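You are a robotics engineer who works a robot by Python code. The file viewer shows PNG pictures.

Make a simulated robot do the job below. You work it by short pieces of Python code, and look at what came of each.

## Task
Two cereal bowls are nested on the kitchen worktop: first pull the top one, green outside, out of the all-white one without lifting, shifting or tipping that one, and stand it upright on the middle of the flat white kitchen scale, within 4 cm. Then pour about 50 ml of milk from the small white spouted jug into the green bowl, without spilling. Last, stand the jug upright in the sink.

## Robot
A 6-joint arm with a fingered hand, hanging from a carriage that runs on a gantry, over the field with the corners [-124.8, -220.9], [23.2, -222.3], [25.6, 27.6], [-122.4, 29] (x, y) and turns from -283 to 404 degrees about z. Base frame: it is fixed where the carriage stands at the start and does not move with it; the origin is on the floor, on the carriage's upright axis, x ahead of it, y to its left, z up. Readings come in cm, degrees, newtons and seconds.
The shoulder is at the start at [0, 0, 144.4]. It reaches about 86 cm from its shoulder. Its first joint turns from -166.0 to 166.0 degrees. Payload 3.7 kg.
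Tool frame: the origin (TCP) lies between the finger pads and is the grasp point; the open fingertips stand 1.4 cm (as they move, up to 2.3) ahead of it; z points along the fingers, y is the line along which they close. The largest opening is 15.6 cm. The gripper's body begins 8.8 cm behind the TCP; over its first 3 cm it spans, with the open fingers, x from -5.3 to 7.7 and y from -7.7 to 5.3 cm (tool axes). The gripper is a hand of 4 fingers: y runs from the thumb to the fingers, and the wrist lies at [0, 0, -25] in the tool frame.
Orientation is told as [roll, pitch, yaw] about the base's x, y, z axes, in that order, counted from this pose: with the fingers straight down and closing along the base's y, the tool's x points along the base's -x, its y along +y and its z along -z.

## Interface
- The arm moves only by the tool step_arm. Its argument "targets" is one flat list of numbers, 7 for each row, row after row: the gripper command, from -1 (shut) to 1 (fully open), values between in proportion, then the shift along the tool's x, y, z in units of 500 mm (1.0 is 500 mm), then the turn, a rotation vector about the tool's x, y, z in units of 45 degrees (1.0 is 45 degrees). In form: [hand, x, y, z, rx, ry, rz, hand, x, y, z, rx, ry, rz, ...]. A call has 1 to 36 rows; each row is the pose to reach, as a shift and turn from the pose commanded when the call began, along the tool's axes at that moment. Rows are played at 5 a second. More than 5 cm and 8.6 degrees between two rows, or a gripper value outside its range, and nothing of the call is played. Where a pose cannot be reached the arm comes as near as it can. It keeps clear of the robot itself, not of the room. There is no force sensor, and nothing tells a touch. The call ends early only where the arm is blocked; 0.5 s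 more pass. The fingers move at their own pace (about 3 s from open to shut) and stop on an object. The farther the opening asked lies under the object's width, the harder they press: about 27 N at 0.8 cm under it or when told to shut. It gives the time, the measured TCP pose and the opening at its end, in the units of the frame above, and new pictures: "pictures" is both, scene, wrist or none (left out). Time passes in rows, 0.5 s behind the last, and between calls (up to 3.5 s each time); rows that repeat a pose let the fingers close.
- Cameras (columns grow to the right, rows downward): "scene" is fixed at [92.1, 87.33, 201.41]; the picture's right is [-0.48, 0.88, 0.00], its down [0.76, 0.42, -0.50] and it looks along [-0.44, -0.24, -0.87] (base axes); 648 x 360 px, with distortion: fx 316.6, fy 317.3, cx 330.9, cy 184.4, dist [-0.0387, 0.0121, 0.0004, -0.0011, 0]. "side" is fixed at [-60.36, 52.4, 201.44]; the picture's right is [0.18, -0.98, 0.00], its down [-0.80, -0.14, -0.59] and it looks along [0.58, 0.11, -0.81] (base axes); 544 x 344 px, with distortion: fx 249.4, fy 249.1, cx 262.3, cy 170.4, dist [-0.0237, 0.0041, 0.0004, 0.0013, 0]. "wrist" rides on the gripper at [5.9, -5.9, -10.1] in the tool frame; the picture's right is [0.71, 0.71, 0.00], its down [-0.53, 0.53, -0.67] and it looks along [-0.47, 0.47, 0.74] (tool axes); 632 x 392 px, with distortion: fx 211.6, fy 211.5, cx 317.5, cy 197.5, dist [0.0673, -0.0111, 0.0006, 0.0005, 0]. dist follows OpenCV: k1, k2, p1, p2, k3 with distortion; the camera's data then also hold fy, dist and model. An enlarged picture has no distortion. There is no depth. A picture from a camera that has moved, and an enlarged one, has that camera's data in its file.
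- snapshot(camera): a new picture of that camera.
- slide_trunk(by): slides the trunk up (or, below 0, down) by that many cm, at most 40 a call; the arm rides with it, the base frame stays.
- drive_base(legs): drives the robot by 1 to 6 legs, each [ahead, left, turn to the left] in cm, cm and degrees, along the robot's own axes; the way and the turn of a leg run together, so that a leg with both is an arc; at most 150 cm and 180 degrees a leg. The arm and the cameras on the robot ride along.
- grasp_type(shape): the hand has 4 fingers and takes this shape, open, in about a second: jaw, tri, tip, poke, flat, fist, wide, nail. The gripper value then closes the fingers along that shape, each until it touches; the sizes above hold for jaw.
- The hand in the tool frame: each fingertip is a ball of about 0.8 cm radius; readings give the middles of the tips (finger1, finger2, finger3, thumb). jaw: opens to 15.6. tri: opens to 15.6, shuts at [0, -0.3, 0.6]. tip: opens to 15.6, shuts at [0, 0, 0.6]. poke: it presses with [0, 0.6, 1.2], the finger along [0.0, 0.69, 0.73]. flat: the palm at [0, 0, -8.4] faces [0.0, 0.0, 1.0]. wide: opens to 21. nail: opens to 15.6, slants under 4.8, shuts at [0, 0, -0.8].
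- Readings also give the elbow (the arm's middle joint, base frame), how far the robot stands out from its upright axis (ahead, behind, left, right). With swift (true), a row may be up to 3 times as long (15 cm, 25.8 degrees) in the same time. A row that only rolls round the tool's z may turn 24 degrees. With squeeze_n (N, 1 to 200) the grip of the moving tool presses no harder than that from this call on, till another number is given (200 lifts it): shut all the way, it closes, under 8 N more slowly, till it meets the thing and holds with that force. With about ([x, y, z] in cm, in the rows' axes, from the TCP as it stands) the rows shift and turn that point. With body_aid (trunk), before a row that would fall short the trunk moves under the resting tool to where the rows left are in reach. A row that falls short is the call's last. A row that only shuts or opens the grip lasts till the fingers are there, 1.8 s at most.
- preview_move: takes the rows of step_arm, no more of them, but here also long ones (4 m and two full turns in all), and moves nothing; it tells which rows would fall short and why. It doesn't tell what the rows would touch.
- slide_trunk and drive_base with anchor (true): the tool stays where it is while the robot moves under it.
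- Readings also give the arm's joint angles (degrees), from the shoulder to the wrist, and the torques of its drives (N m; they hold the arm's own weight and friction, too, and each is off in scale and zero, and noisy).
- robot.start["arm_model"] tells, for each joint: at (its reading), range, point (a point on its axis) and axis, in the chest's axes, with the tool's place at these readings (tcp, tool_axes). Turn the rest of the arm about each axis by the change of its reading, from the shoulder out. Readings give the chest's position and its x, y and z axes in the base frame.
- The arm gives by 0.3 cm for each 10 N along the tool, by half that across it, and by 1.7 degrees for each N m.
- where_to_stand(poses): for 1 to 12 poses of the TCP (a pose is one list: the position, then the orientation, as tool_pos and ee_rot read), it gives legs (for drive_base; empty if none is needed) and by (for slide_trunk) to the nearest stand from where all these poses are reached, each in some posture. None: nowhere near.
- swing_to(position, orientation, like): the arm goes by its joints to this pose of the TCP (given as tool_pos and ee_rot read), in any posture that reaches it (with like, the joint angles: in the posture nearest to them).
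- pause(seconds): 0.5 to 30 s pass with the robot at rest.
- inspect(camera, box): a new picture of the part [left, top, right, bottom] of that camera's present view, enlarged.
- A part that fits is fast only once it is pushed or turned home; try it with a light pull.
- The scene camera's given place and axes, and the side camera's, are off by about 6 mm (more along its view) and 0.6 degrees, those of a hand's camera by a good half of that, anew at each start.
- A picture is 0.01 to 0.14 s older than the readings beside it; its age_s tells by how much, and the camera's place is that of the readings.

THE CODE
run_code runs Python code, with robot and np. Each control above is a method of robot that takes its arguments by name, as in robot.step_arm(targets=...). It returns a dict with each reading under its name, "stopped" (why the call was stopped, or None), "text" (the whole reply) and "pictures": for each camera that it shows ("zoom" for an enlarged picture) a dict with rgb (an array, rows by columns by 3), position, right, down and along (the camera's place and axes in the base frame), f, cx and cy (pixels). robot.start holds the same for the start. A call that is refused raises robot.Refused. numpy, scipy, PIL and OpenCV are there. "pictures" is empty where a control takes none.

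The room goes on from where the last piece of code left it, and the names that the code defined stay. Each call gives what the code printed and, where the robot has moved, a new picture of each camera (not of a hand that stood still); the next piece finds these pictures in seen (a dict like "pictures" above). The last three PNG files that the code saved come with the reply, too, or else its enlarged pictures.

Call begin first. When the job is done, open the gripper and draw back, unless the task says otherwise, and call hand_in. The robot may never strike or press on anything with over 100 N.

Request:
begin()

```text
The code runs in /workdir/runs/start0.
clock: 0.0
tool_pos: [3.23, 43.8, 98.71]
ee_rot: [0.1, 0.0, 0.0]
width: 15.6
shape: jaw
fingertips: [[8.6, -0.02, 0.61], [-0.01, 8.61, 0.64], [-8.65, -0.03, 0.54], [0.04, -8.68, 0.57]]
joint angles: [-85.8, 26.7, 0.0, 88.5, 0.0, -115.2, -4.2]
joint torques: [0.33, 18.11, 0.18, 5.14, 0.09, -0.17, -0.17]
elbow: [1.57, 18.12, 115.56]
trunk travel left (down, up): [-51.0, 16.9]
robot x, y, heading: [0.17, -0.22, 0.1]
stands out: [26.7, 9.4, 53.3, 9.4]
chest position: [0.01, 0.06, 144.34]
chest axes: [[1.0, 0.0, 0.0], [0.0, 1.0, 0.0], [0.0, 0.0, 1.0]]
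at 0 s; pictures: scene, wrist, side
```

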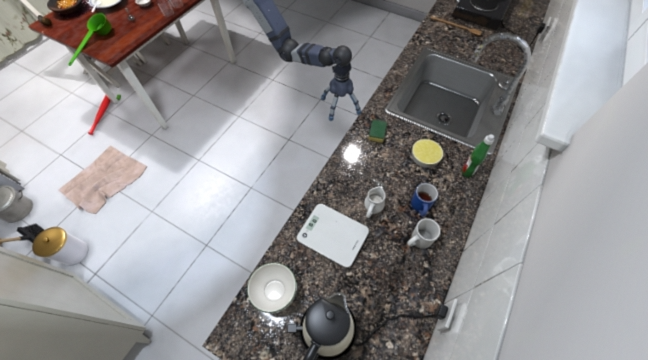

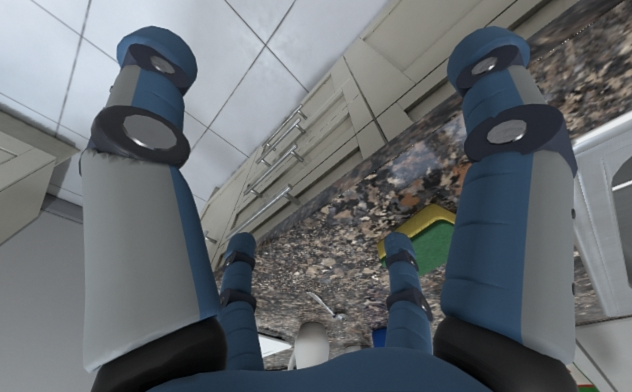

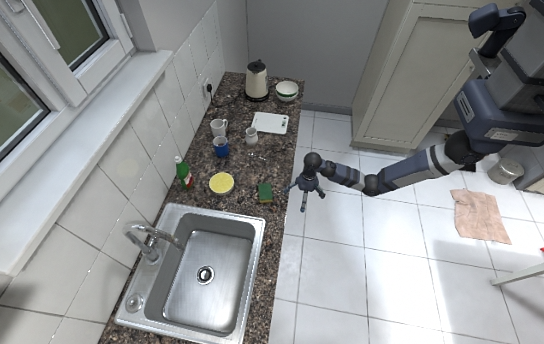

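```python
import json
print(robot.start.keys())
print(robot.start['text'])
print(robot.start['arm_model'])
for k,v in robot.start['pictures'].items():
    print(k,{a:b for a,b in v.items() if a!='rgb'})
r1=robot.inspect(camera='scene',box=[230,230,370,350])
r2=robot.inspect(camera='scene',box=[330,160,450,270])
r3=robot.inspect(camera='side',box=[200,50,320,170])
print(r1['text'])
print({a:b for a,b in r1['pictures']['zoom'].items() if a!='rgb'}, r1['pictures']['zoom']['rgb'].shape)
```

```text
dict_keys(['stopped', 'text', 'clock', 'tool_pos', 'ee_rot', 'width', 'shape', 'fingertips', 'joint angles', 'joint torques', 'elbow', 'trunk travel left (down, up)', 'robot x, y, heading', 'stands out', 'chest position', 'chest axes', 'pictures', 'arm_model'])
clock: 0.0
tool_pos: [3.23, 43.8, 98.71]
ee_rot: [0.1, 0.0, 0.0]
width: 15.6
shape: jaw
fingertips: [[8.6, -0.02, 0.61], [-0.01, 8.61, 0.64], [-8.65, -0.03, 0.54], [0.04, -8.68, 0.57]]
joint angles: [-85.8, 26.7, 0.0, 88.5, 0.0, -115.2, -4.2]
joint torques: [0.33, 18.11, 0.18, 5.14, 0.09, -0.17, -0.17]
elbow: [1.57, 18.12, 115.56]
trunk travel left (down, up): [-51.0, 16.9]
robot x, y, heading: [0.17, -0.22, 0.1]
stands out: [26.7, 9.4, 53.3, 9.4]
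chest position: [0.01, 0.06, 144.34]
chest axes: [[1.0, 0.0, 0.0], [0.0, 1.0, 0.0], [0.0, 0.0, 1.0]]
{'at': [-85.85, 26.72, 0.0, 88.52, 0.01, -115.17, -4.16], 'range': [[-164.0, 164.0], [-66.0, 124.0], [0.0, 0.0], [2.0, 147.0], [-84.0, 84.0], [-115.0, 115.0], [-172.0, 172.0]], 'point': [[0.0, 0.0, 9.84], [0.0, 0.0, 0.0], [0.33, 4.57, -9.09], [1.33, 18.35, -28.74], [2.7, 37.2, -23.71], [3.18, 43.8, -20.59], [3.18, 43.81, -27.59]], 'axis': [[0.0, 0.0, -1.0], [0.9974, -0.0724, 0.0], [0.0, 0.0, 0.0], [0.9974, -0.0724, 0.0], [0.0309, 0.4252, -0.9046], [0.9974, -0.0725, -0.0001], [0.0, 0.0012, -1.0]], 'slides': [False, False, False, False, False, False, False], 'tcp': [3.18, 43.83, -45.62], 'tool_axes': [[-1.0, -0.0001, 0.0], [-0.0001, 1.0, 0.0012], [0.0, 0.0012, -1.0]]}
scene {'position': array([ 92.1 ,  87.33, 201.41]), 'right': array([-0.482 ,  0.8762,  0.    ]), 'down': array([ 0.7588,  0.4174, -0.5   ]), 'along': array([-0.4381, -0.241 , -0.866 ]), 'f': 316.6, 'cx': 330.9, 'cy': 184.4, 'fy': 317.3, 'dist': array([-0.0387,  0.0121,  0.0004, -0.0011,  0.    ]), 'model': 'radial', 'age_s': 0.082}
wrist {'position': array([ -2.68,  37.94, 108.88]), 'right': array([-7.072e-01,  7.072e-01, -6.000e-04]), 'down': array([0.5252, 0.5258, 0.6691]), 'along': array([ 0.4734,  0.4728, -0.7431]), 'f': 211.6, 'cx': 317.5, 'cy': 197.5, 'fy': 211.5, 'dist': array([ 0.0673, -0.0111,  0.0006,  0.0005,  0.    ]), 'model': 'radial', 'age_s': 0.095}
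side {'position': array([-60.36,  52.4 , 201.44]), 'right': array([ 0.1788, -0.9839,  0.    ]), 'down': array([-0.7958, -0.1446, -0.588 ]), 'along': array([ 0.5786,  0.1051, -0.8088]), 'f': 249.4, 'cx': 262.3, 'cy': 170.4, 'fy': 249.1, 'dist': array([-0.0237,  0.0041,  0.0004,  0.0013,  0.    ]), 'model': 'radial', 'age_s': 0.098}
2.95 times; it has an f, cx and cy of its own
{'position': array([ 92.1 ,  87.33, 201.41]), 'right': array([-0.482 ,  0.8762,  0.    ]), 'down': array([ 0.7588,  0.4174, -0.5   ]), 'along': array([-0.4381, -0.241 , -0.866 ]), 'f': 934.9, 'cx': 416.0, 'cy': -134.5, 'age_s': 0.082} (359, 648, 3)
at 0 s; pictures: 002_zoom.png, 003_zoom.png, 004_zoom.png
```

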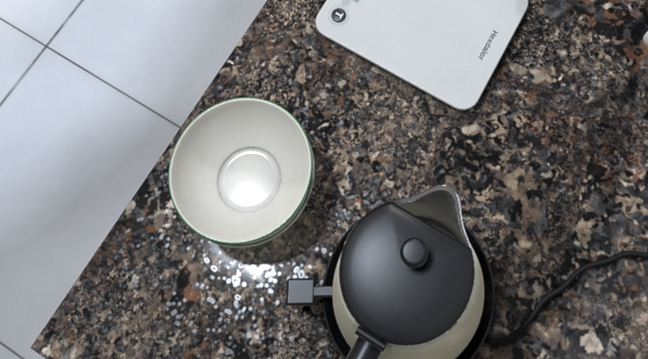

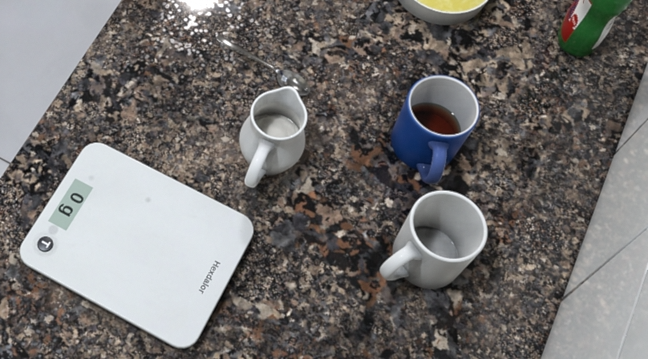

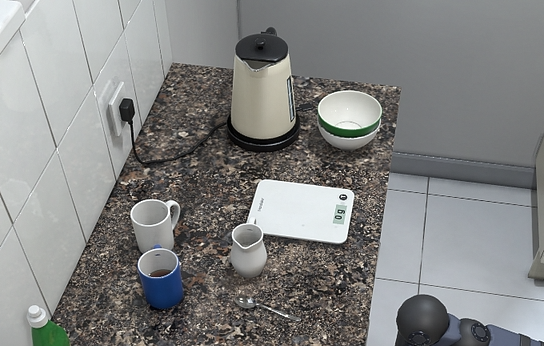

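```python
from PIL import Image
import cv2
from scipy.spatial.transform import Rotation as Rot
def zoom(cam,box,name=None,up=2):
    r=robot.inspect(camera=cam,box=box)
    p=r['pictures']['zoom']
    if name:
        im=Image.fromarray(p['rgb'])
        if up!=1: im=im.resize((im.width*up,im.height*up),Image.BICUBIC)
        im.save(name)
    q=dict(p)
    if name and up!=1:
        q['f']=p['f']*up; q['cx']=(p['cx']+0.5)*up-0.5; q['cy']=(p['cy']+0.5)*up-0.5
        q['rgb']=np.array(im)
    return q
def ray(p,u,v):
    x=(u-p['cx'])/p['f']; y=(v-p['cy'])/p.get('fy',p['f'])
    if 'dist' in p:
        K=np.array([[p['f'],0,p['cx']],[0,p['fy'],p['cy']],[0,0,1]])
        x,y=cv2.undistortPoints(np.array([[[u,v]]],float),K,np.array(p['dist']))[0,0]
    d=np.array(p['along'])+x*np.array(p['right'])+y*np.array(p['down'])
    return np.array(p['position'],float),d/np.linalg.norm(d)
def onz(p,u,v,z):
    o,d=ray(p,u,v); return o+d*(z-o[2])/d[2]
def tri(*obs):
    A=np.zeros((3,3));b=np.zeros(3);R=[]
    for p,u,v in obs:
        o,d=ray(p,u,v);M=np.eye(3)-np.outer(d,d);A+=M;b+=M@o;R.append((M,o))
    X=np.linalg.solve(A,b)
    return X.round(2),[round(float(np.linalg.norm(M@(X-o))),2) for M,o in R]
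def proj(p,X):
    X=np.atleast_2d(X)-np.array(p['position'])
    x=X@np.array(p['right']);y=X@np.array(p['down']);z=X@np.array(p['along'])
    x=x/z;y=y/z
    if 'dist' in p:
        k1,k2,p1,p2,k3=p['dist'];r2=x*x+y*y;g=1+k1*r2+k2*r2*r2+k3*r2**3
        x,y=x*g+2*p1*x*y+p2*(r2+2*x*x), y*g+p1*(r2+2*y*y)+2*p2*x*y
    return np.c_[p['cx']+p['f']*x,p['cy']+p.get('fy',p['f'])*y]
zb1=zoom('scene',[240,258,305,318],'a.png')
zb2=zoom('side',[265,70,310,112],'b.png')
zj2=zoom('side',[225,105,295,162],'c.png')
for z in (zb1,zb2,zj2): print({a:b for a,b in z.items() if a!='rgb'},z['rgb'].shape)
```

```text
{'position': array([ 92.1 ,  87.33, 201.41]), 'right': array([-0.482 ,  0.8762,  0.    ]), 'down': array([ 0.7588,  0.4174, -0.5   ]), 'along': array([-0.4381, -0.241 , -0.866 ]), 'f': 3742.4, 'cx': 1342.7, 'cy': -869.3, 'age_s': 0.082} (718, 1296, 3)
{'position': array([-60.36,  52.4 , 201.44]), 'right': array([ 0.1788, -0.9839,  0.    ]), 'down': array([-0.7958, -0.1446, -0.588 ]), 'along': array([ 0.5786,  0.1051, -0.8088]), 'f': 4069.8, 'cx': 132.1, 'cy': 1647.7, 'age_s': 0.098} (692, 1088, 3)
{'position': array([-60.36,  52.4 , 201.44]), 'right': array([ 0.1788, -0.9839,  0.    ]), 'down': array([-0.7958, -0.1446, -0.588 ]), 'along': array([ 0.5786,  0.1051, -0.8088]), 'f': 3012.6, 'cx': 572.7, 'cy': 793.3, 'age_s': 0.098} (692, 1088, 3)
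at 0 s; pictures: a.png, b.png, c.png
```

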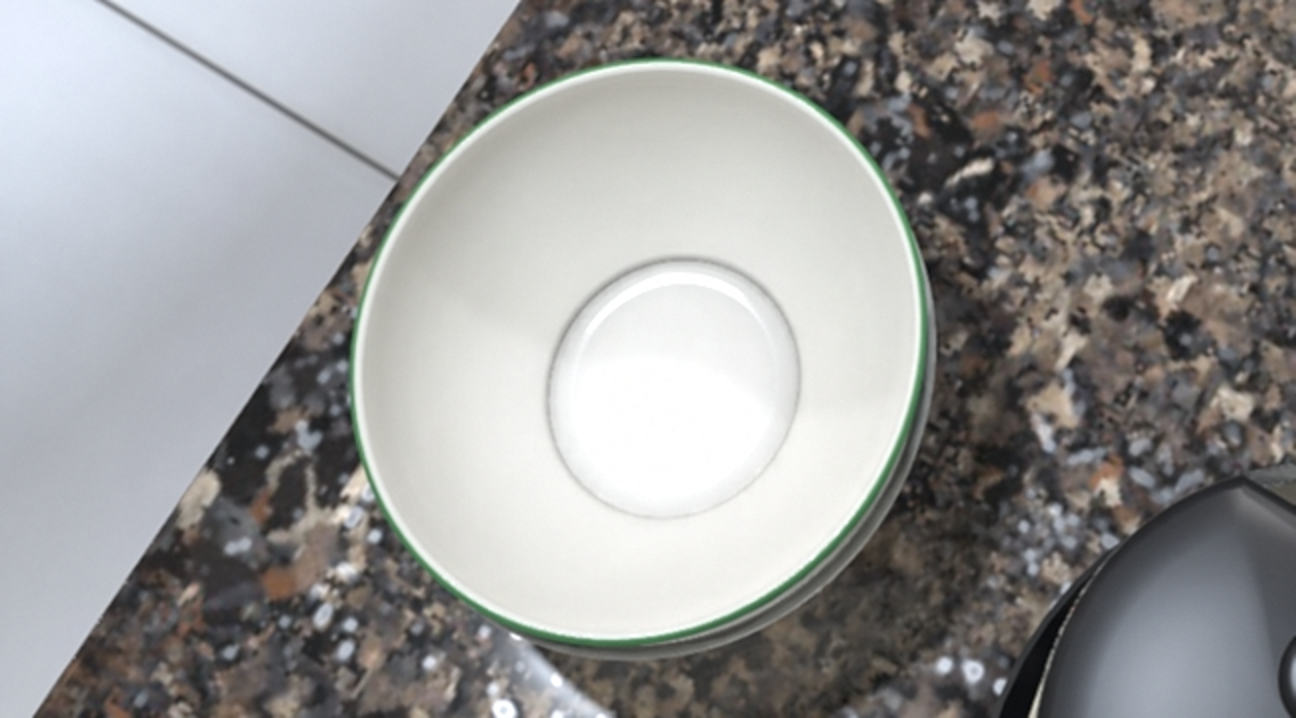

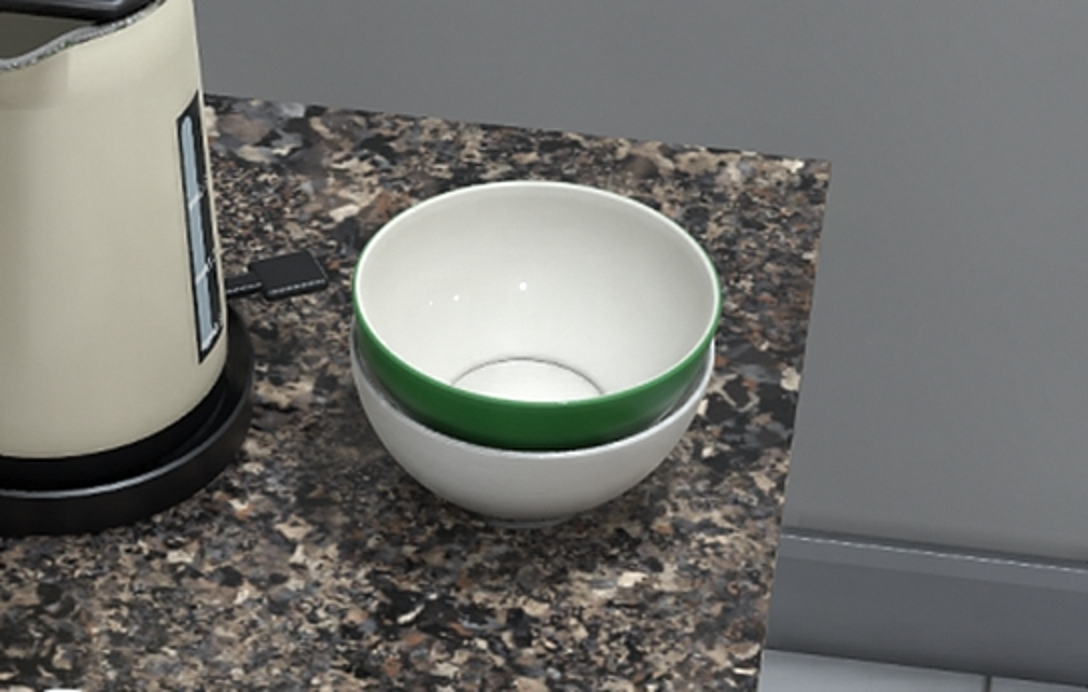

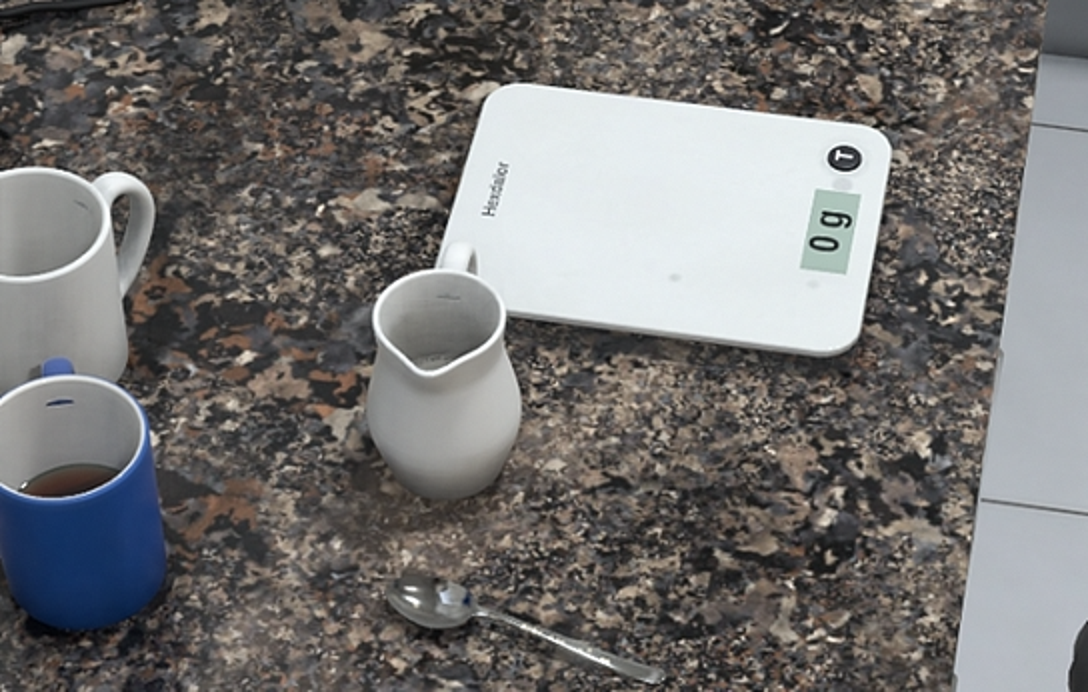

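```python
zj1=zoom('scene',[290,175,400,272],'a.png')
zj1b=zoom('scene',[355,178,395,222],'b.png')
zj2b=zoom('side',[238,120,266,152],'c.png')
for z in (zj1,zj1b,zj2b): print({a:b for a,b in z.items() if a!='rgb'},z['rgb'].shape)
```

```text
{'position': array([ 92.1 ,  87.33, 201.41]), 'right': array([-0.482 ,  0.8762,  0.    ]), 'down': array([ 0.7588,  0.4174, -0.5   ]), 'along': array([-0.4381, -0.241 , -0.866 ]), 'f': 2340.6, 'cx': 543.1, 'cy': 69.5, 'age_s': 0.082} (718, 1296, 3)
{'position': array([ 92.1 ,  87.33, 201.41]), 'right': array([-0.482 ,  0.8762,  0.    ]), 'down': array([ 0.7588,  0.4174, -0.5   ]), 'along': array([-0.4381, -0.241 , -0.866 ]), 'f': 5171.0, 'cx': -73.9, 'cy': 104.7, 'age_s': 0.082} (718, 1296, 3)
{'position': array([-60.36,  52.4 , 201.44]), 'right': array([ 0.1788, -0.9839,  0.    ]), 'down': array([-0.7958, -0.1446, -0.588 ]), 'along': array([ 0.5786,  0.1051, -0.8088]), 'f': 5364.8, 'cx': 766.1, 'cy': 1087.1, 'age_s': 0.098} (692, 1088, 3)
at 0 s; pictures: a.png, b.png, c.png
```

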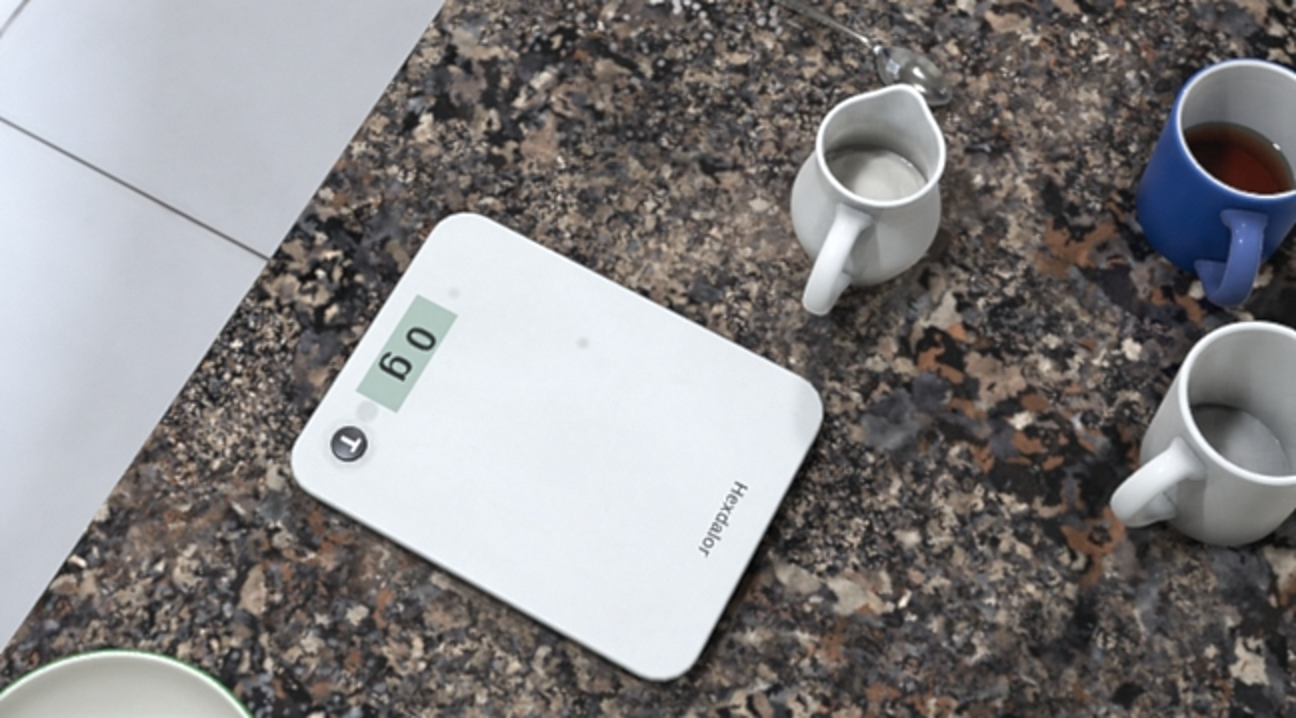

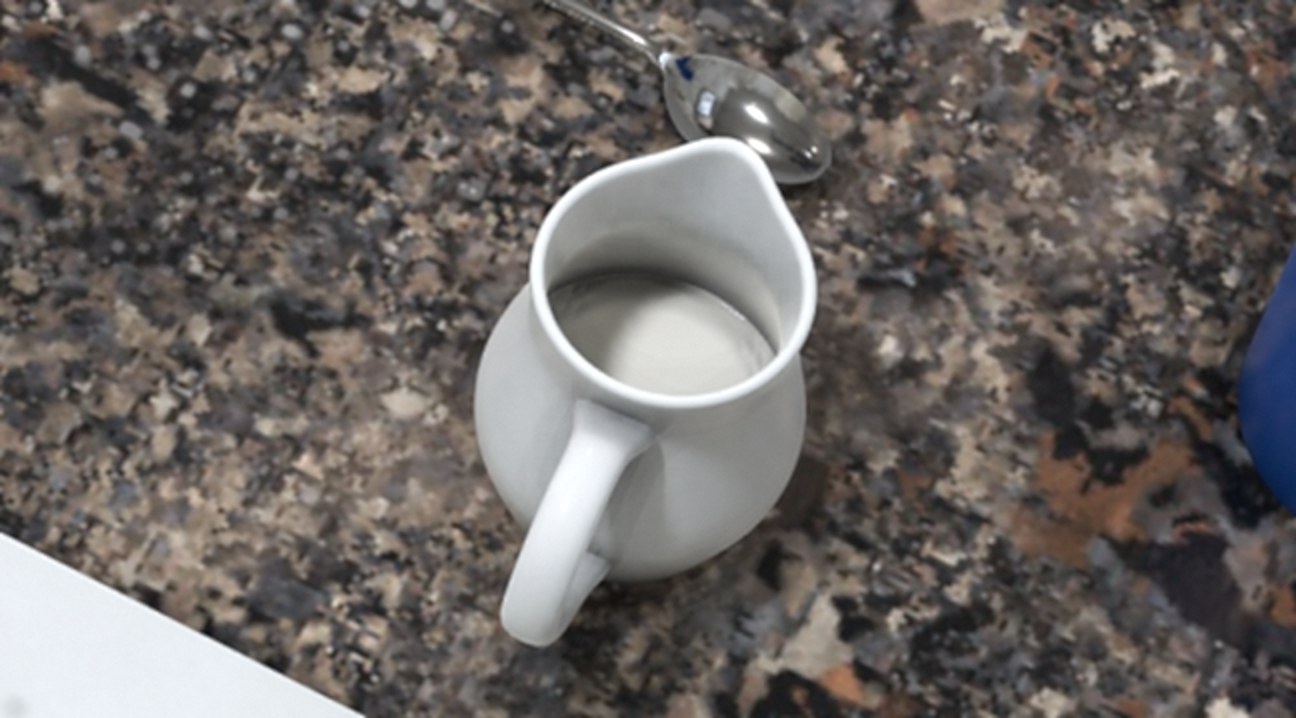

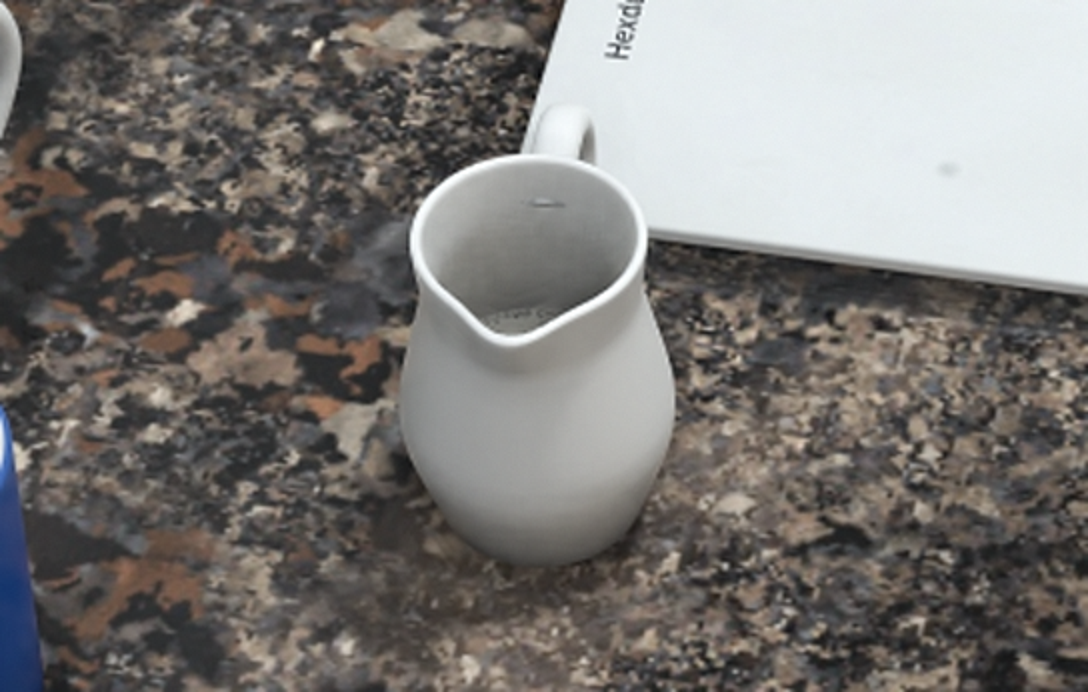

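```python
for n,a,b in [('T',(349,443),(844,158)),('spot',(583,343),(675,277)),('spot2',(454,293),(813,284)),('d1',(417,294),(847,274)),('d2',(457,316),(800,269)),('d3',(397,412),(815,188)),('d4',(356,391),(861,193))]:
    print(n,tri((zj1,*a),(zj2,*b)))
print('spout',tri((zj1b,727,142),(zj2b,503,343)))
print('spoon tip',tri((zj1b,828,165),(zj2,386,590)))
from scipy.optimize import least_squares
def fitcircle(obs,x0):
    def res(x):
        out=[]
        for p,pts in obs:
            for u,v in pts:
                P=onz(p,u,v,x[2]); out.append(np.hypot(P[0]-x[0],P[1]-x[1])-x[3])
        return out
    s=least_squares(res,x0); return s.x.round(2),np.round(s.fun,2)
b1=[(660,58),(352,370),(927,305),(620,646),(470,130),(850,135),(420,560),(830,565)]
b2=[(535,180),(353,290),(722,290),(545,404),(420,204),(660,213),(420,376),(660,378)]
print('bowl',fitcircle([(zb1,b1),(zb2,b2)],[90,50,100,7]))
j1=[(531,275),(817,290),(680,407),(570,365),(780,372),(570,190)]
j2=[(411,240),(648,232),(530,154),(450,176),(610,177),(625,283)]
print('jug',fitcircle([(zj1b,j1),(zj2b,j2)],[50,70,100,3]))
zs1=zoom('scene',[375,25,535,160],'a.png')
zs2=zoom('side',[105,190,285,344],'b.png')
```

```text
T (array([60.34, 59.46, 93.2 ]), [0.39, 0.39])
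spot (array([50.12, 66.86, 93.06]), [0.32, 0.32])
spot2 (array([50.87, 59.87, 93.09]), [0.34, 0.34])
d1 (array([51.85, 58.27, 93.14]), [0.34, 0.34])
d2 (array([51.88, 60.65, 93.04]), [0.37, 0.37])
d3 (array([57.81, 60.67, 93.18]), [0.38, 0.38])
d4 (array([57.85, 58.3 , 93.19]), [0.34, 0.34])
spout (array([ 33.52,  75.92, 101.16]), [0.4, 0.4])
spoon tip (array([27.82, 77.12, 92.32]), [0.23, 0.23])
bowl (array([ 81.97,  61.16, 100.35,   7.48]), array([ 0.19,  0.43, -0.33, -0.12,  0.45, -0.18,  0.18, -0.14, -0.06,
        0.38, -0.39, -0.07,  0.08, -0.33,  0.3 , -0.39]))
jug (array([64143.75, -1473.04,   101.19, 64124.13]), array([-0.52,  2.3 , -1.79, -2.08,  0.07,  1.82,  1.81,  0.28, -1.91,
       -0.68, -1.5 ,  2.2 ]))
at 0 s; pictures: a.png, b.png
```

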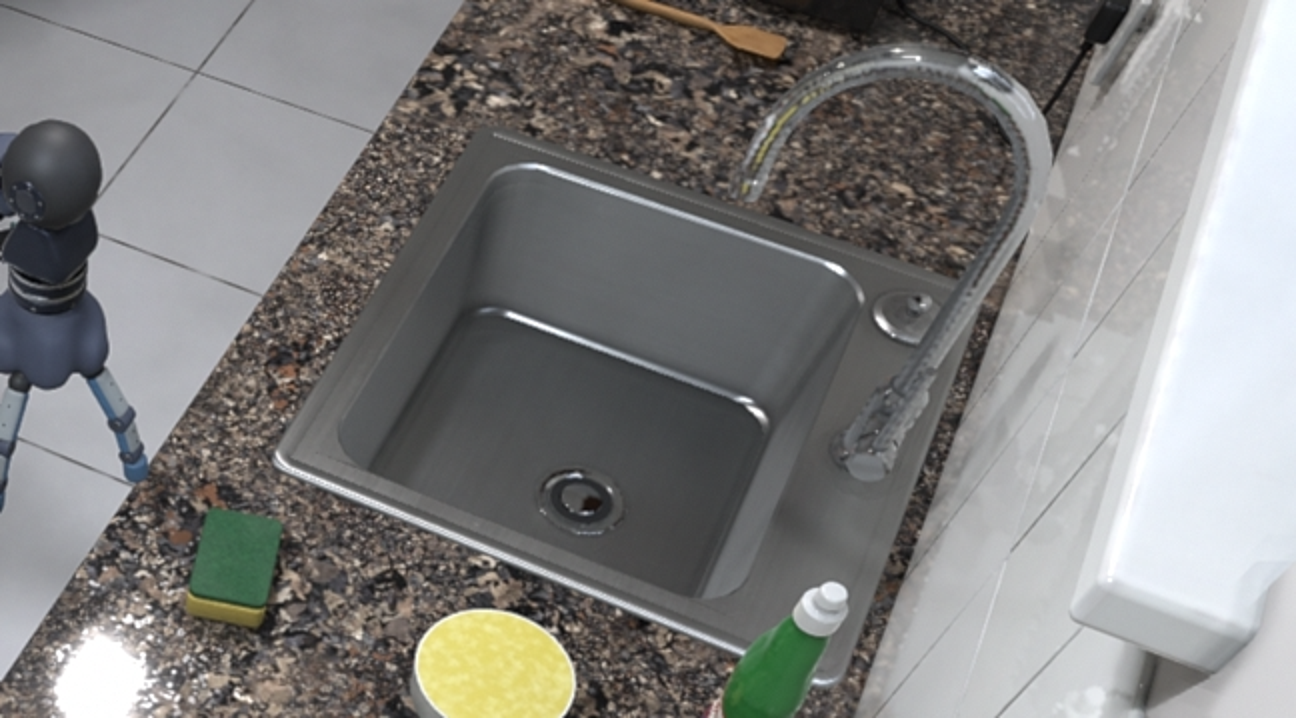

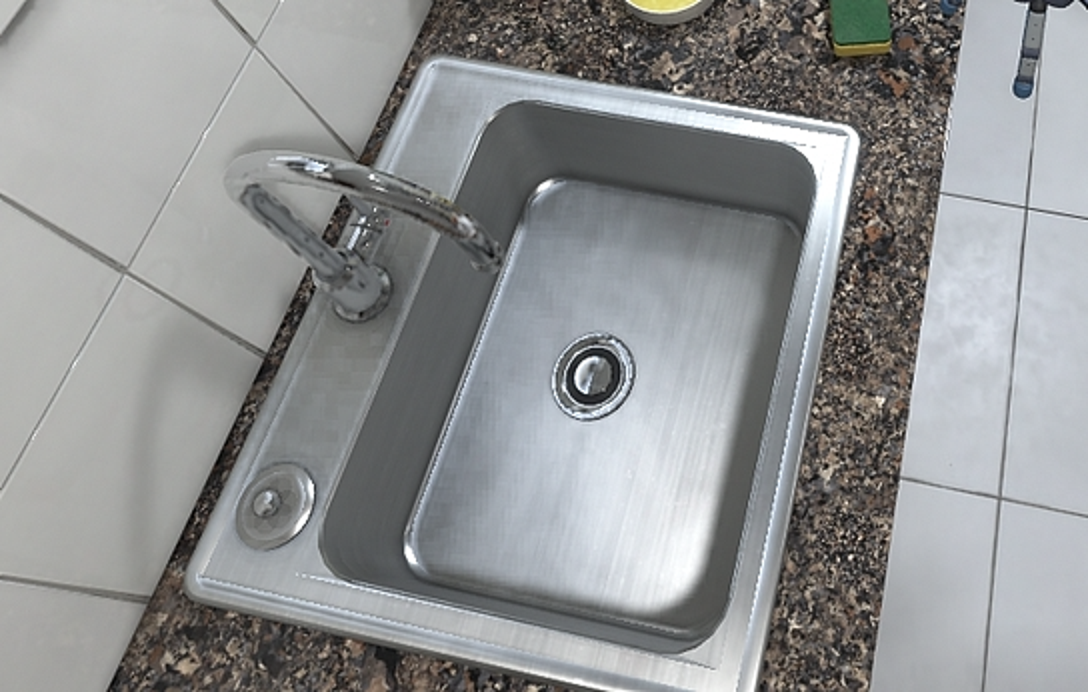

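```python
print('jug',fitcircle([(zj1b,j1),(zj2b,j2)],[37.5,76,101.3,3]))
print('drain',tri((zs1,581,498),(zs2,594,376)))
print('plug',tri((zs1,919,299),(zs2,259,502)))
print('tap tip',tri((zs1,749,198),(zs2,488,265)))
print('tap top',tri((zs1,925,55),(zs2,300,165)))
print('corner',tri((zs1,274,462),(zs2,857,128)))
print('corner',tri((zs1,832,686),(zs2,430,57)))
print('corner',tri((zs1,975,285),(zs2,187,595)))
for uv in [(520,100),(810,160),(715,645),(325,570)]: print('rim',onz(zs2,*uv,92).round(1))
for uv in [(545,180),(800,230),(690,630),(410,570)]: print('floor',onz(zs2,*uv,75).round(1))
for uv in [(520,163),(862,280),(745,595),(340,445)]: print('rim',onz(zs1,*uv,92).round(1))
print('scale corners')
for uv in [(460,203),(835,398),(678,692),(280,477)]: print(onz(zj1,*uv,93.1).round(1))
for uv in [(497,80),(897,128),(853,360)]: print(onz(zj2,*uv,93.1).round(1))
print('edge')
for uv in [(445,0),(268,260),(0,650)]: print(onz(zj1,*uv,91.3).round(1))
for uv in [(1045,0),(1003,350),(955,680)]: print(onz(zj2,*uv,91.3).round(1))
S=robot.start['pictures']
print('blue mug',tri((S['scene'],426,192),(S['side'],220,141)))
print('white mug',tri((S['scene'],428,229),(S['side'],217,123)))
print('kettle',tri((S['scene'],330,313),(S['side'],256,63)))
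print('yellow',tri((S['scene'],427,151),(S['side'],221,182)))
print('bottle',tri((S['scene'],491,137),(S['side'],178,157)))
print('sponge',tri((S['scene'],378,129),(S['side'],265,191)))
```

```text
jug (array([ 37.36,  76.19, 101.19,   3.08]), array([ 0.27, -0.16, -0.05,  0.21, -0.17,  0.25,  0.25, -0.22, -0.06,
        0.16, -0.26, -0.21]))
drain (array([-36.26,  84.9 ,  74.96]), [0.01, 0.01])
plug (array([-55.1 , 105.08,  94.53]), [0.17, 0.17])
tap tip (array([-36.54,  86.97, 111.63]), [0.21, 0.21])
tap top (array([-36.26,  95.11, 127.6 ]), [1.25, 1.25])
corner (array([-9.95, 60.19, 91.96]), [0.25, 0.25])
corner (array([ -9.87, 109.73,  91.48]), [0.06, 0.06])
corner (array([-62.68, 109.34,  92.06]), [0.24, 0.24])
rim [-13.4  97.5  92. ]
rim [-14.5  64.7  92. ]
rim [-58.  64.  92.]
rim [-58.8  98.4  92. ]
floor [-15.7  97.8  75. ]
floor [-16.3  66.   75. ]
floor [-56.9  68.5  75. ]
floor [-57.1  97.2  75. ]
rim [-58.9  65.4  92. ]
rim [-58.4  99.9  92. ]
rim [-15.3 100.8  92. ]
rim [-14.6  64.3  92. ]
scale corners
[46.4 57.3 93.1]
[46.8 78.9 93.1]
[63.5 78.7 93.1]
[63.5 57.  93.1]
[63.  78.9 93.1]
[63.1 57.4 93.1]
[45.8 57.5 93.1]
edge
[35.1 49.8 91.3]
[53.3 49.7 91.3]
[76.7 49.4 91.3]
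[77.1 50.5 91.3]
[49.6 50.2 91.3]
[28.  50.4 91.3]
blue mug (array([ 27.16,  91.48, 100.73]), [0.33, 0.33])
white mug (array([ 40.47,  97.12, 100.79]), [0.33, 0.33])
kettle (array([ 81.8 ,  81.85, 115.79]), [0.39, 0.39])
yellow (array([ 4.86, 85.34, 94.97]), [0.36, 0.36])
bottle (array([  3.19, 103.22, 113.42]), [0.18, 0.18])
sponge (array([ 3.85, 62.43, 94.6 ]), [0.26, 0.26])
at 0 s; pictures: none, as the robot has not moved
```

```python
R0=np.diag([-1.,1,-1])
def R_of(rpy): return Rot.from_euler('xyz',rpy,degrees=True).as_matrix()@R0
def rpy_of(R): return Rot.from_matrix(R@R0.T).as_euler('xyz',degrees=True)
def rv(v): return Rot.from_rotvec(np.radians(np.array(v,float))).as_matrix()
AM=robot.start['arm_model']
def fk(q,chest=None,pts=False):
    T=np.eye(4);P=[]
    for i in range(7):
        a=np.array(AM['axis'][i],float);p=np.array(AM['point'][i],float)
        P.append((T@np.r_[p,1])[:3])
        if np.linalg.norm(a)<0.5: continue
        a/=np.linalg.norm(a);Rm=rv(a*(q[i]-AM['at'][i]));M=np.eye(4);M[:3,:3]=Rm;M[:3,3]=p-Rm@p;T=T@M
    pos=(T@np.r_[AM['tcp'],1])[:3];Rm=T[:3,:3]@np.array(AM['tool_axes']).T
    c=np.zeros(3) if chest is None else np.array(chest)
    if pts: return pos+c,Rm,np.array(P)+c
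    return pos+c,Rm
IDX=[0,1,3,4,5,6]
LO=np.array([AM['range'][i][0] for i in IDX]);HI=np.array([AM['range'][i][1] for i in IDX])
def ik(pos,R,chest,q0):
    def full(x):
        q=np.zeros(7);q[IDX]=x;return q
    def res(x):
        p,Rm=fk(full(x),chest)
        return np.r_[p-pos,Rot.from_matrix(Rm@R.T).as_rotvec()*30]
    s=least_squares(res,np.clip(np.array(q0,float)[IDX],LO+.01,HI-.01),bounds=(LO,HI))
    return full(s.x).round(1),round(float(np.linalg.norm(s.fun)),2)
last=robot.start; G=1.0
def show(r):
    global last
    last=r
    print({k:r[k] for k in ['stopped','clock','tool_pos','ee_rot','width','joint angles','chest position'] if k in r})
    if r['stopped']: print(r['text'])
def cur(): return np.array(last['tool_pos'],float),R_of(last['ee_rot'])
def rows_to(way,g=None,step=2.5,astep=5.,ease=True,start=None):
    # way: list of (pos,R) in base frame
    p0,Rr=cur() if start is None else start
    g=G if g is None else g
    rows=[];pa,Ra=p0,Rr
    for pb,Rb in way:
        pb=np.array(pb,float);w=Rot.from_matrix(Ra.T@Rb).as_rotvec()
        n=max(np.linalg.norm(pb-pa)/step,np.degrees(np.linalg.norm(w))/astep,1)
        n=int(np.ceil(n*(1.5 if ease else 1)))
        for i in range(1,n+1):
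            s=i/n
            if ease: s=s*s*(3-2*s)
            p=pa+(pb-pa)*s;Rm=Ra@Rot.from_rotvec(w*s).as_matrix()
            rows.append((p,Rm))
        pa,Ra=pb,Rb
    return rows
def flat(rows,base,g):
    p0,Rr=base;out=[]
    for p,Rm in rows:
        out+=[float(g)]+list(Rr.T@(p-p0)/50)+list(np.degrees(Rot.from_matrix(Rr.T@Rm).as_rotvec())/45)
    return [float(x) for x in out]
def play(rows,g=None,**kw):
    global G
    if g is not None: G=g
    base=cur()
    for i in range(0,len(rows),36):
        ch=rows[i:i+36]
        r=robot.step_arm(targets=flat(ch,base,G),**kw)
        base=ch[-1]
        if r['stopped']: break
    show(r);return r
def go(pos,R=None,g=None,step=2.5,astep=5.,**kw):
    if R is None: R=cur()[1]
    return play(rows_to([(pos,R)],step=step,astep=astep),g,**kw)
def grip(g,n=1,**kw):
    global G
    G=g
    r=robot.step_arm(targets=[float(g),0,0,0,0,0,0]*n,**kw);show(r);print(r['fingertips']);return r
print(fk(last['joint angles'],last['chest position']))
r=robot.slide_trunk(by=15);show(r)
r=robot.grasp_type(shape='tip');show(r);print(r['fingertips'])
zh1=zoom('scene',[310,15,385,110],'a.png')
zh2=zoom('side',[280,140,345,215],'b.png')
```

```text
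(array([ 3.22626949, 43.85232958, 98.69574529]), array([[-1.00000000e+00, -8.33959122e-05, -1.44212170e-05],
       [-8.33955046e-05,  1.00000072e+00, -2.39017216e-05],
       [ 1.45431999e-05, -2.39005190e-05, -1.00000072e+00]]))
{'stopped': None, 'clock': 2.4, 'tool_pos': [3.1, 43.83, 113.59], 'ee_rot': [0.1, 0.0, 0.0], 'width': 15.6, 'joint angles': [-85.8, 26.7, 0.0, 88.4, 0.0, -115.1, -4.2], 'chest position': [-0.07, 0.06, 159.27]}
{'stopped': None, 'clock': 3.2, 'tool_pos': [3.15, 43.84, 113.71], 'ee_rot': [0.1, 0.0, 0.0], 'width': 15.61, 'joint angles': [-85.8, 26.7, 0.0, 88.6, 0.0, -115.2, -4.2], 'chest position': [-0.07, 0.06, 159.27]}
[[11.32, -0.01, -0.91], [-0.01, 8.61, 0.64], [-11.32, 0.06, -1.02], [0.04, -8.68, 0.57]]
at 3 s; pictures: scene, wrist, side, a.png, b.png
```

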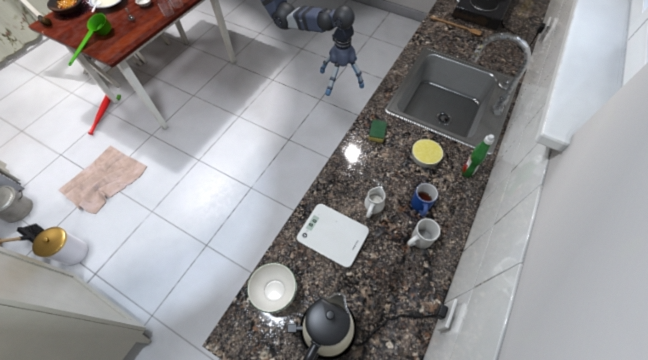

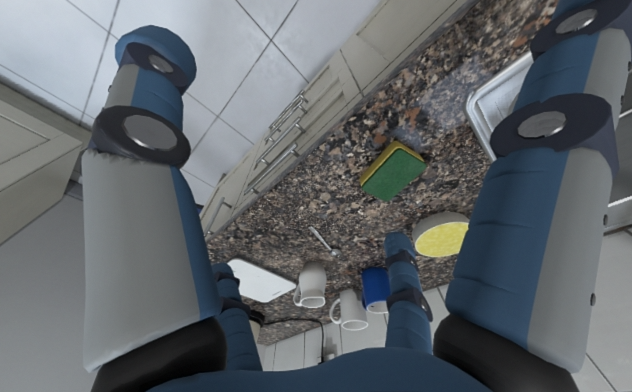

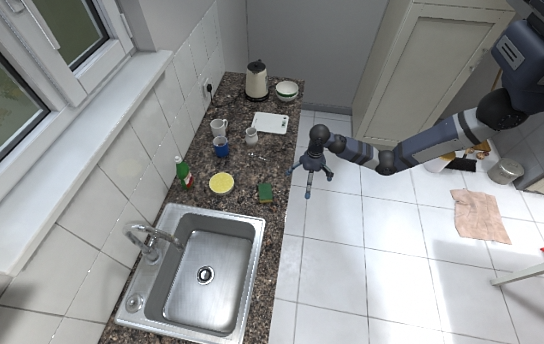

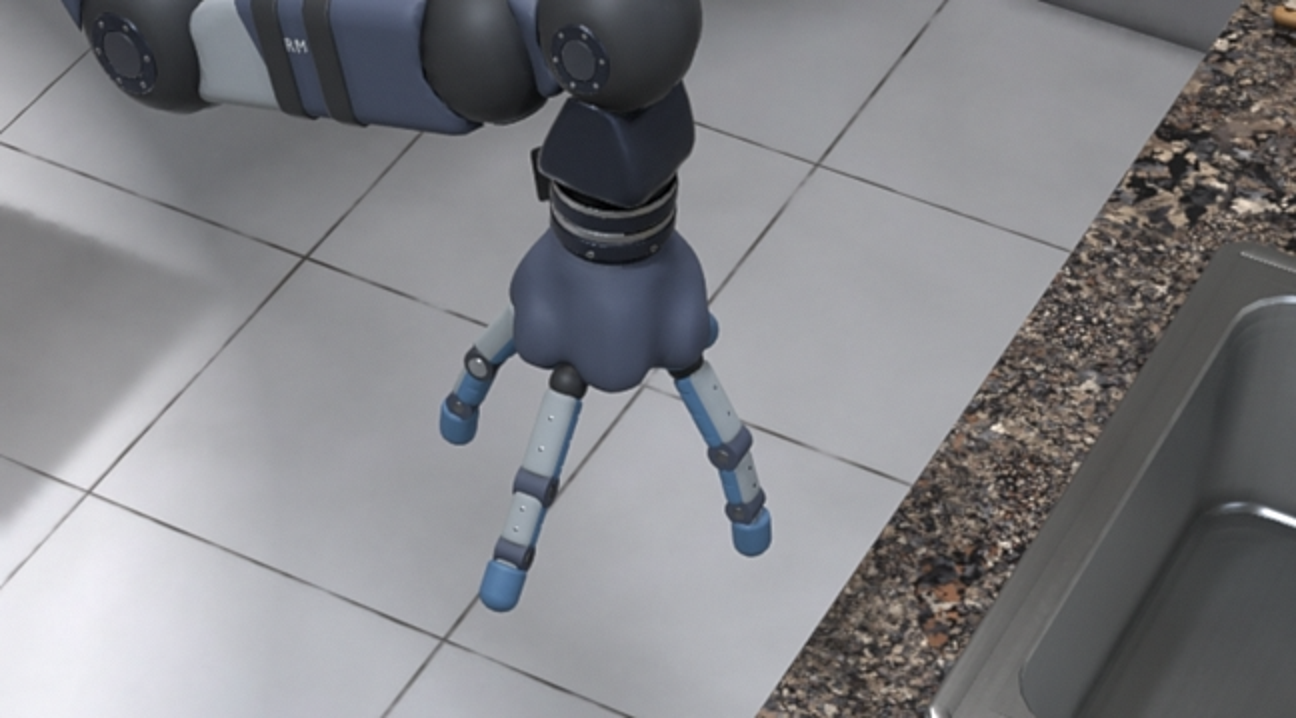

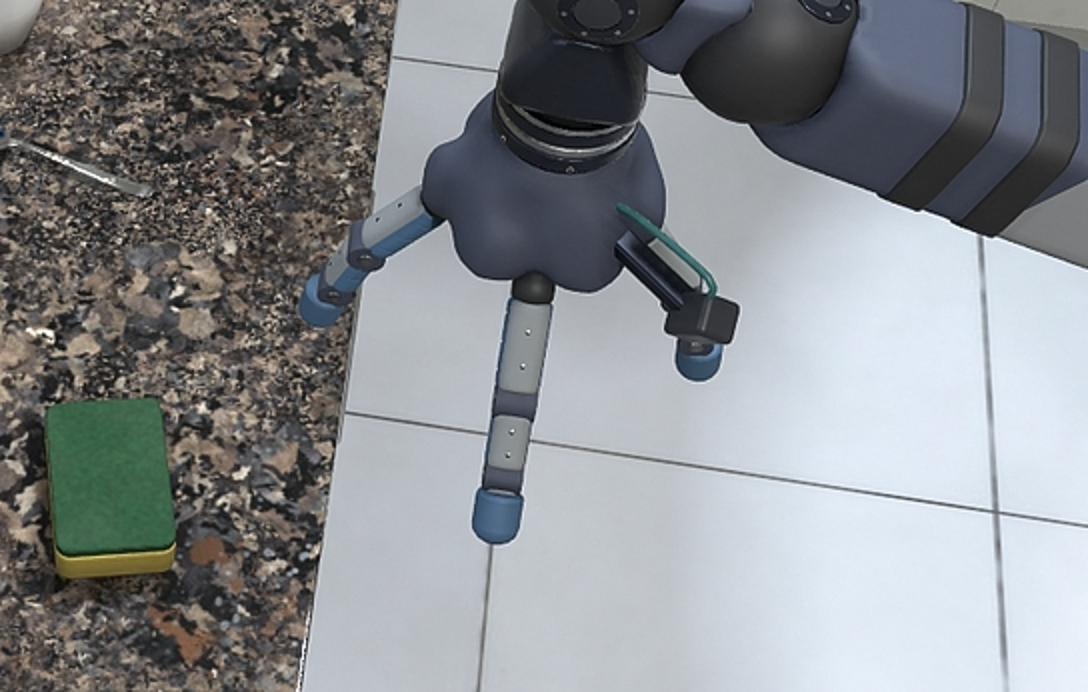

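```python
az=np.degrees(np.arctan2(61.2-27.3,82-25.3));print(az)
def Rlean(az,tilt,spin=0):
    # tool z leans toward azimuth az by tilt; spin about the tool's own axis
    return rv([0,0,az])@rv([0,-tilt,0])@rv([0,0,spin])@R0
for t in [0,5,8,10,12,15]:
    R=Rlean(az,t)
    w=robot.where_to_stand(poses=[[82,61.2,100]+[float(x) for x in rpy_of(R)]])
    print(t,R[:,2].round(2),w['text'].replace('\n',' | '))
r=robot.drive_base(legs=[[24.9,27.2,0]]);show(r);print(r['text'])
```

```text
30.87451084176856
0 [ 0.  0. -1.] legs: None | by: None
5 [ 0.07  0.04 -1.  ] legs: None | by: None
8 [ 0.12  0.07 -0.99] legs: None | by: None
10 [ 0.15  0.09 -0.98] legs: None | by: None
12 [ 0.18  0.11 -0.98] legs: None | by: None
15 [ 0.22  0.13 -0.97] legs: None | by: None
{'stopped': None, 'clock': 5.7, 'tool_pos': [28.1, 71.03, 113.79], 'ee_rot': [0.0, 0.0, 0.0], 'width': 15.55, 'joint angles': [-85.8, 26.7, 0.0, 88.5, 0.0, -115.3, -4.2], 'chest position': [24.99, 27.24, 159.23]}
clock: 5.7
tool_pos: [28.1, 71.03, 113.79]
ee_rot: [0.0, 0.0, 0.0]
width: 15.55
shape: tip
fingertips: [[11.41, 0.11, -1.16], [-0.01, 8.61, 0.64], [-11.4, -0.06, -1.06], [0.04, -8.68, 0.57]]
joint angles: [-85.8, 26.7, 0.0, 88.5, 0.0, -115.3, -4.2]
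joint torques: [0.18, 17.86, 0.3, 5.31, -0.01, -0.08, -0.11]
elbow: [26.31, 45.65, 130.52]
trunk travel left (down, up): [-66.0, 1.9]
robot x, y, heading: [24.92, 27.32, 0.1]
stands out: [26.7, 9.4, 53.3, 9.4]
chest position: [24.99, 27.24, 159.23]
chest axes: [[1.0, 0.0, -0.0001], [0.0, 1.0, 0.0], [0.0001, 0.0, 1.0]]
at 6 s; pictures: scene, wrist, side
```

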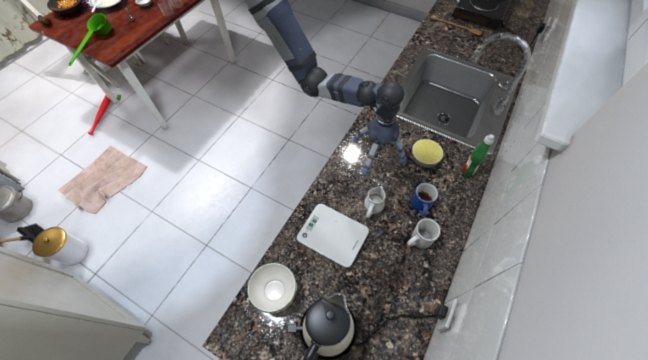

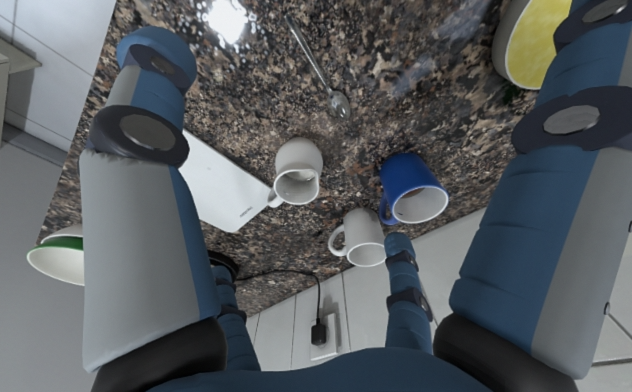

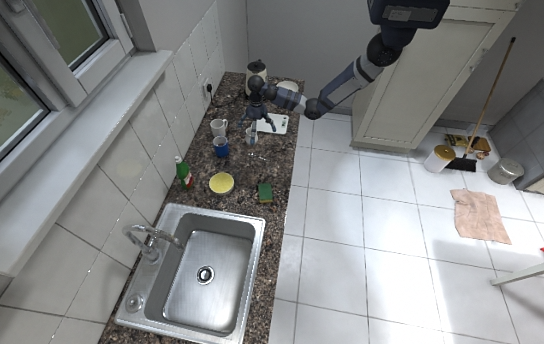

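```python
for t in [12,15,18,20,25,30]:
    R=Rlean(az,t)
    w=robot.where_to_stand(poses=[[82,61.2,100]+[float(x) for x in rpy_of(R)]])
    print(t,w['text'].replace('\n',' | '),[ik(np.array([82,61.2,100]),R,[25.3,27.4,h],[-30,60,0,30,0,-90,0]) for h in (122,128,134)])
def tips(r=None):
    r=r or last
    return np.array(r['tool_pos'])+np.array(r['fingertips'])@R_of(r['ee_rot']).T
T1=tips();print(T1)
zh3=zoom('scene',[345,120,425,190],'a.png')
zh4=zoom('side',[232,95,287,148],'b.png')
zw1=zoom('wrist',[250,125,350,215],'c.png')
print(proj(zh3,T1).round(0));print(proj(zh4,T1).round(0))
```

```text
12 legs: None | by: None [(array([-29.9,  86. ,   0. ,  14.5,  -7.4, -88.5, -83.5]), 0.0), (array([-30.8,  80.1,   0. ,  15. ,  -0.2, -83.1, -89.9]), 0.0), (array([-30.8,  75.1,   0. ,  13.4,  -0.1, -76. , -90. ]), 0.5)]
15 legs: None | by: None [(array([-26.6,  83.6,   0. ,  19.8, -36.5, -88.1, -57.6]), 0.0), (array([-27.7,  73.4,   0. ,  29.9, -26.3, -88.1, -66.8]), 0.0), (array([-30.8,  67.7,   0. ,  29.3,  -0.2, -82.1, -89.9]), 0.0)]
18 legs: None | by: None [(array([-3.080e+01,  7.100e+01,  0.000e+00,  4.740e+01,  1.000e-01,
       -1.004e+02, -9.020e+01]), 0.0), (array([-26.2,  70.9,   0. ,  35.3, -39.7, -87.7, -54.8]), 0.0), (array([-30.7,  62. ,   0. ,  41.2,  -0.5, -85.2, -89.6]), 0.0)]
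20 legs: None | by: None [(array([-3.08e+01,  6.85e+01,  0.00e+00,  5.24e+01,  1.00e-01, -1.01e+02,
       -9.02e+01]), 0.0), (array([-25.6,  69.3,   0. ,  38.9, -45.8, -87.5, -49.2]), 0.0), (array([-30.7,  59.2,   0. ,  46.7,  -1. , -85.9, -89.2]), 0.0)]
25 legs: [] | by: -30.0 [(array([-3.080e+01,  6.330e+01,  0.000e+00,  6.280e+01,  1.000e-01,
       -1.011e+02, -9.020e+01]), 0.0), (array([-24.5,  64.9,   0. ,  48.2, -55.6, -86.8, -40.2]), 0.0), (array([-30.6,  53.4,   0. ,  57.3,  -1.8, -85.7, -88.5]), 0.0)]
30 legs: [] | by: -30.0 [(array([-30.8,  58.7,   0. ,  71. ,   0.2, -99.8, -90.2]), 0.0), (array([-24. ,  60. ,   0. ,  57.8, -59.1, -86. , -36.9]), 0.0), (array([-30.6,  48.6,   0. ,  65.2,  -1.1, -83.8, -89.1]), 0.0)]
[[ 16.69  71.14 114.95]
 [ 28.11  79.64 113.15]
 [ 39.5   70.97 114.85]
 [ 28.06  62.35 113.22]]
[[734.  60.]
 [826. 429.]
 [442. 551.]
 [356. 224.]]
[[452. 617.]
 [298. 405.]
 [571. 204.]
 [739. 461.]]
at 6 s; pictures: scene, wrist, side, a.png, b.png, c.png
```

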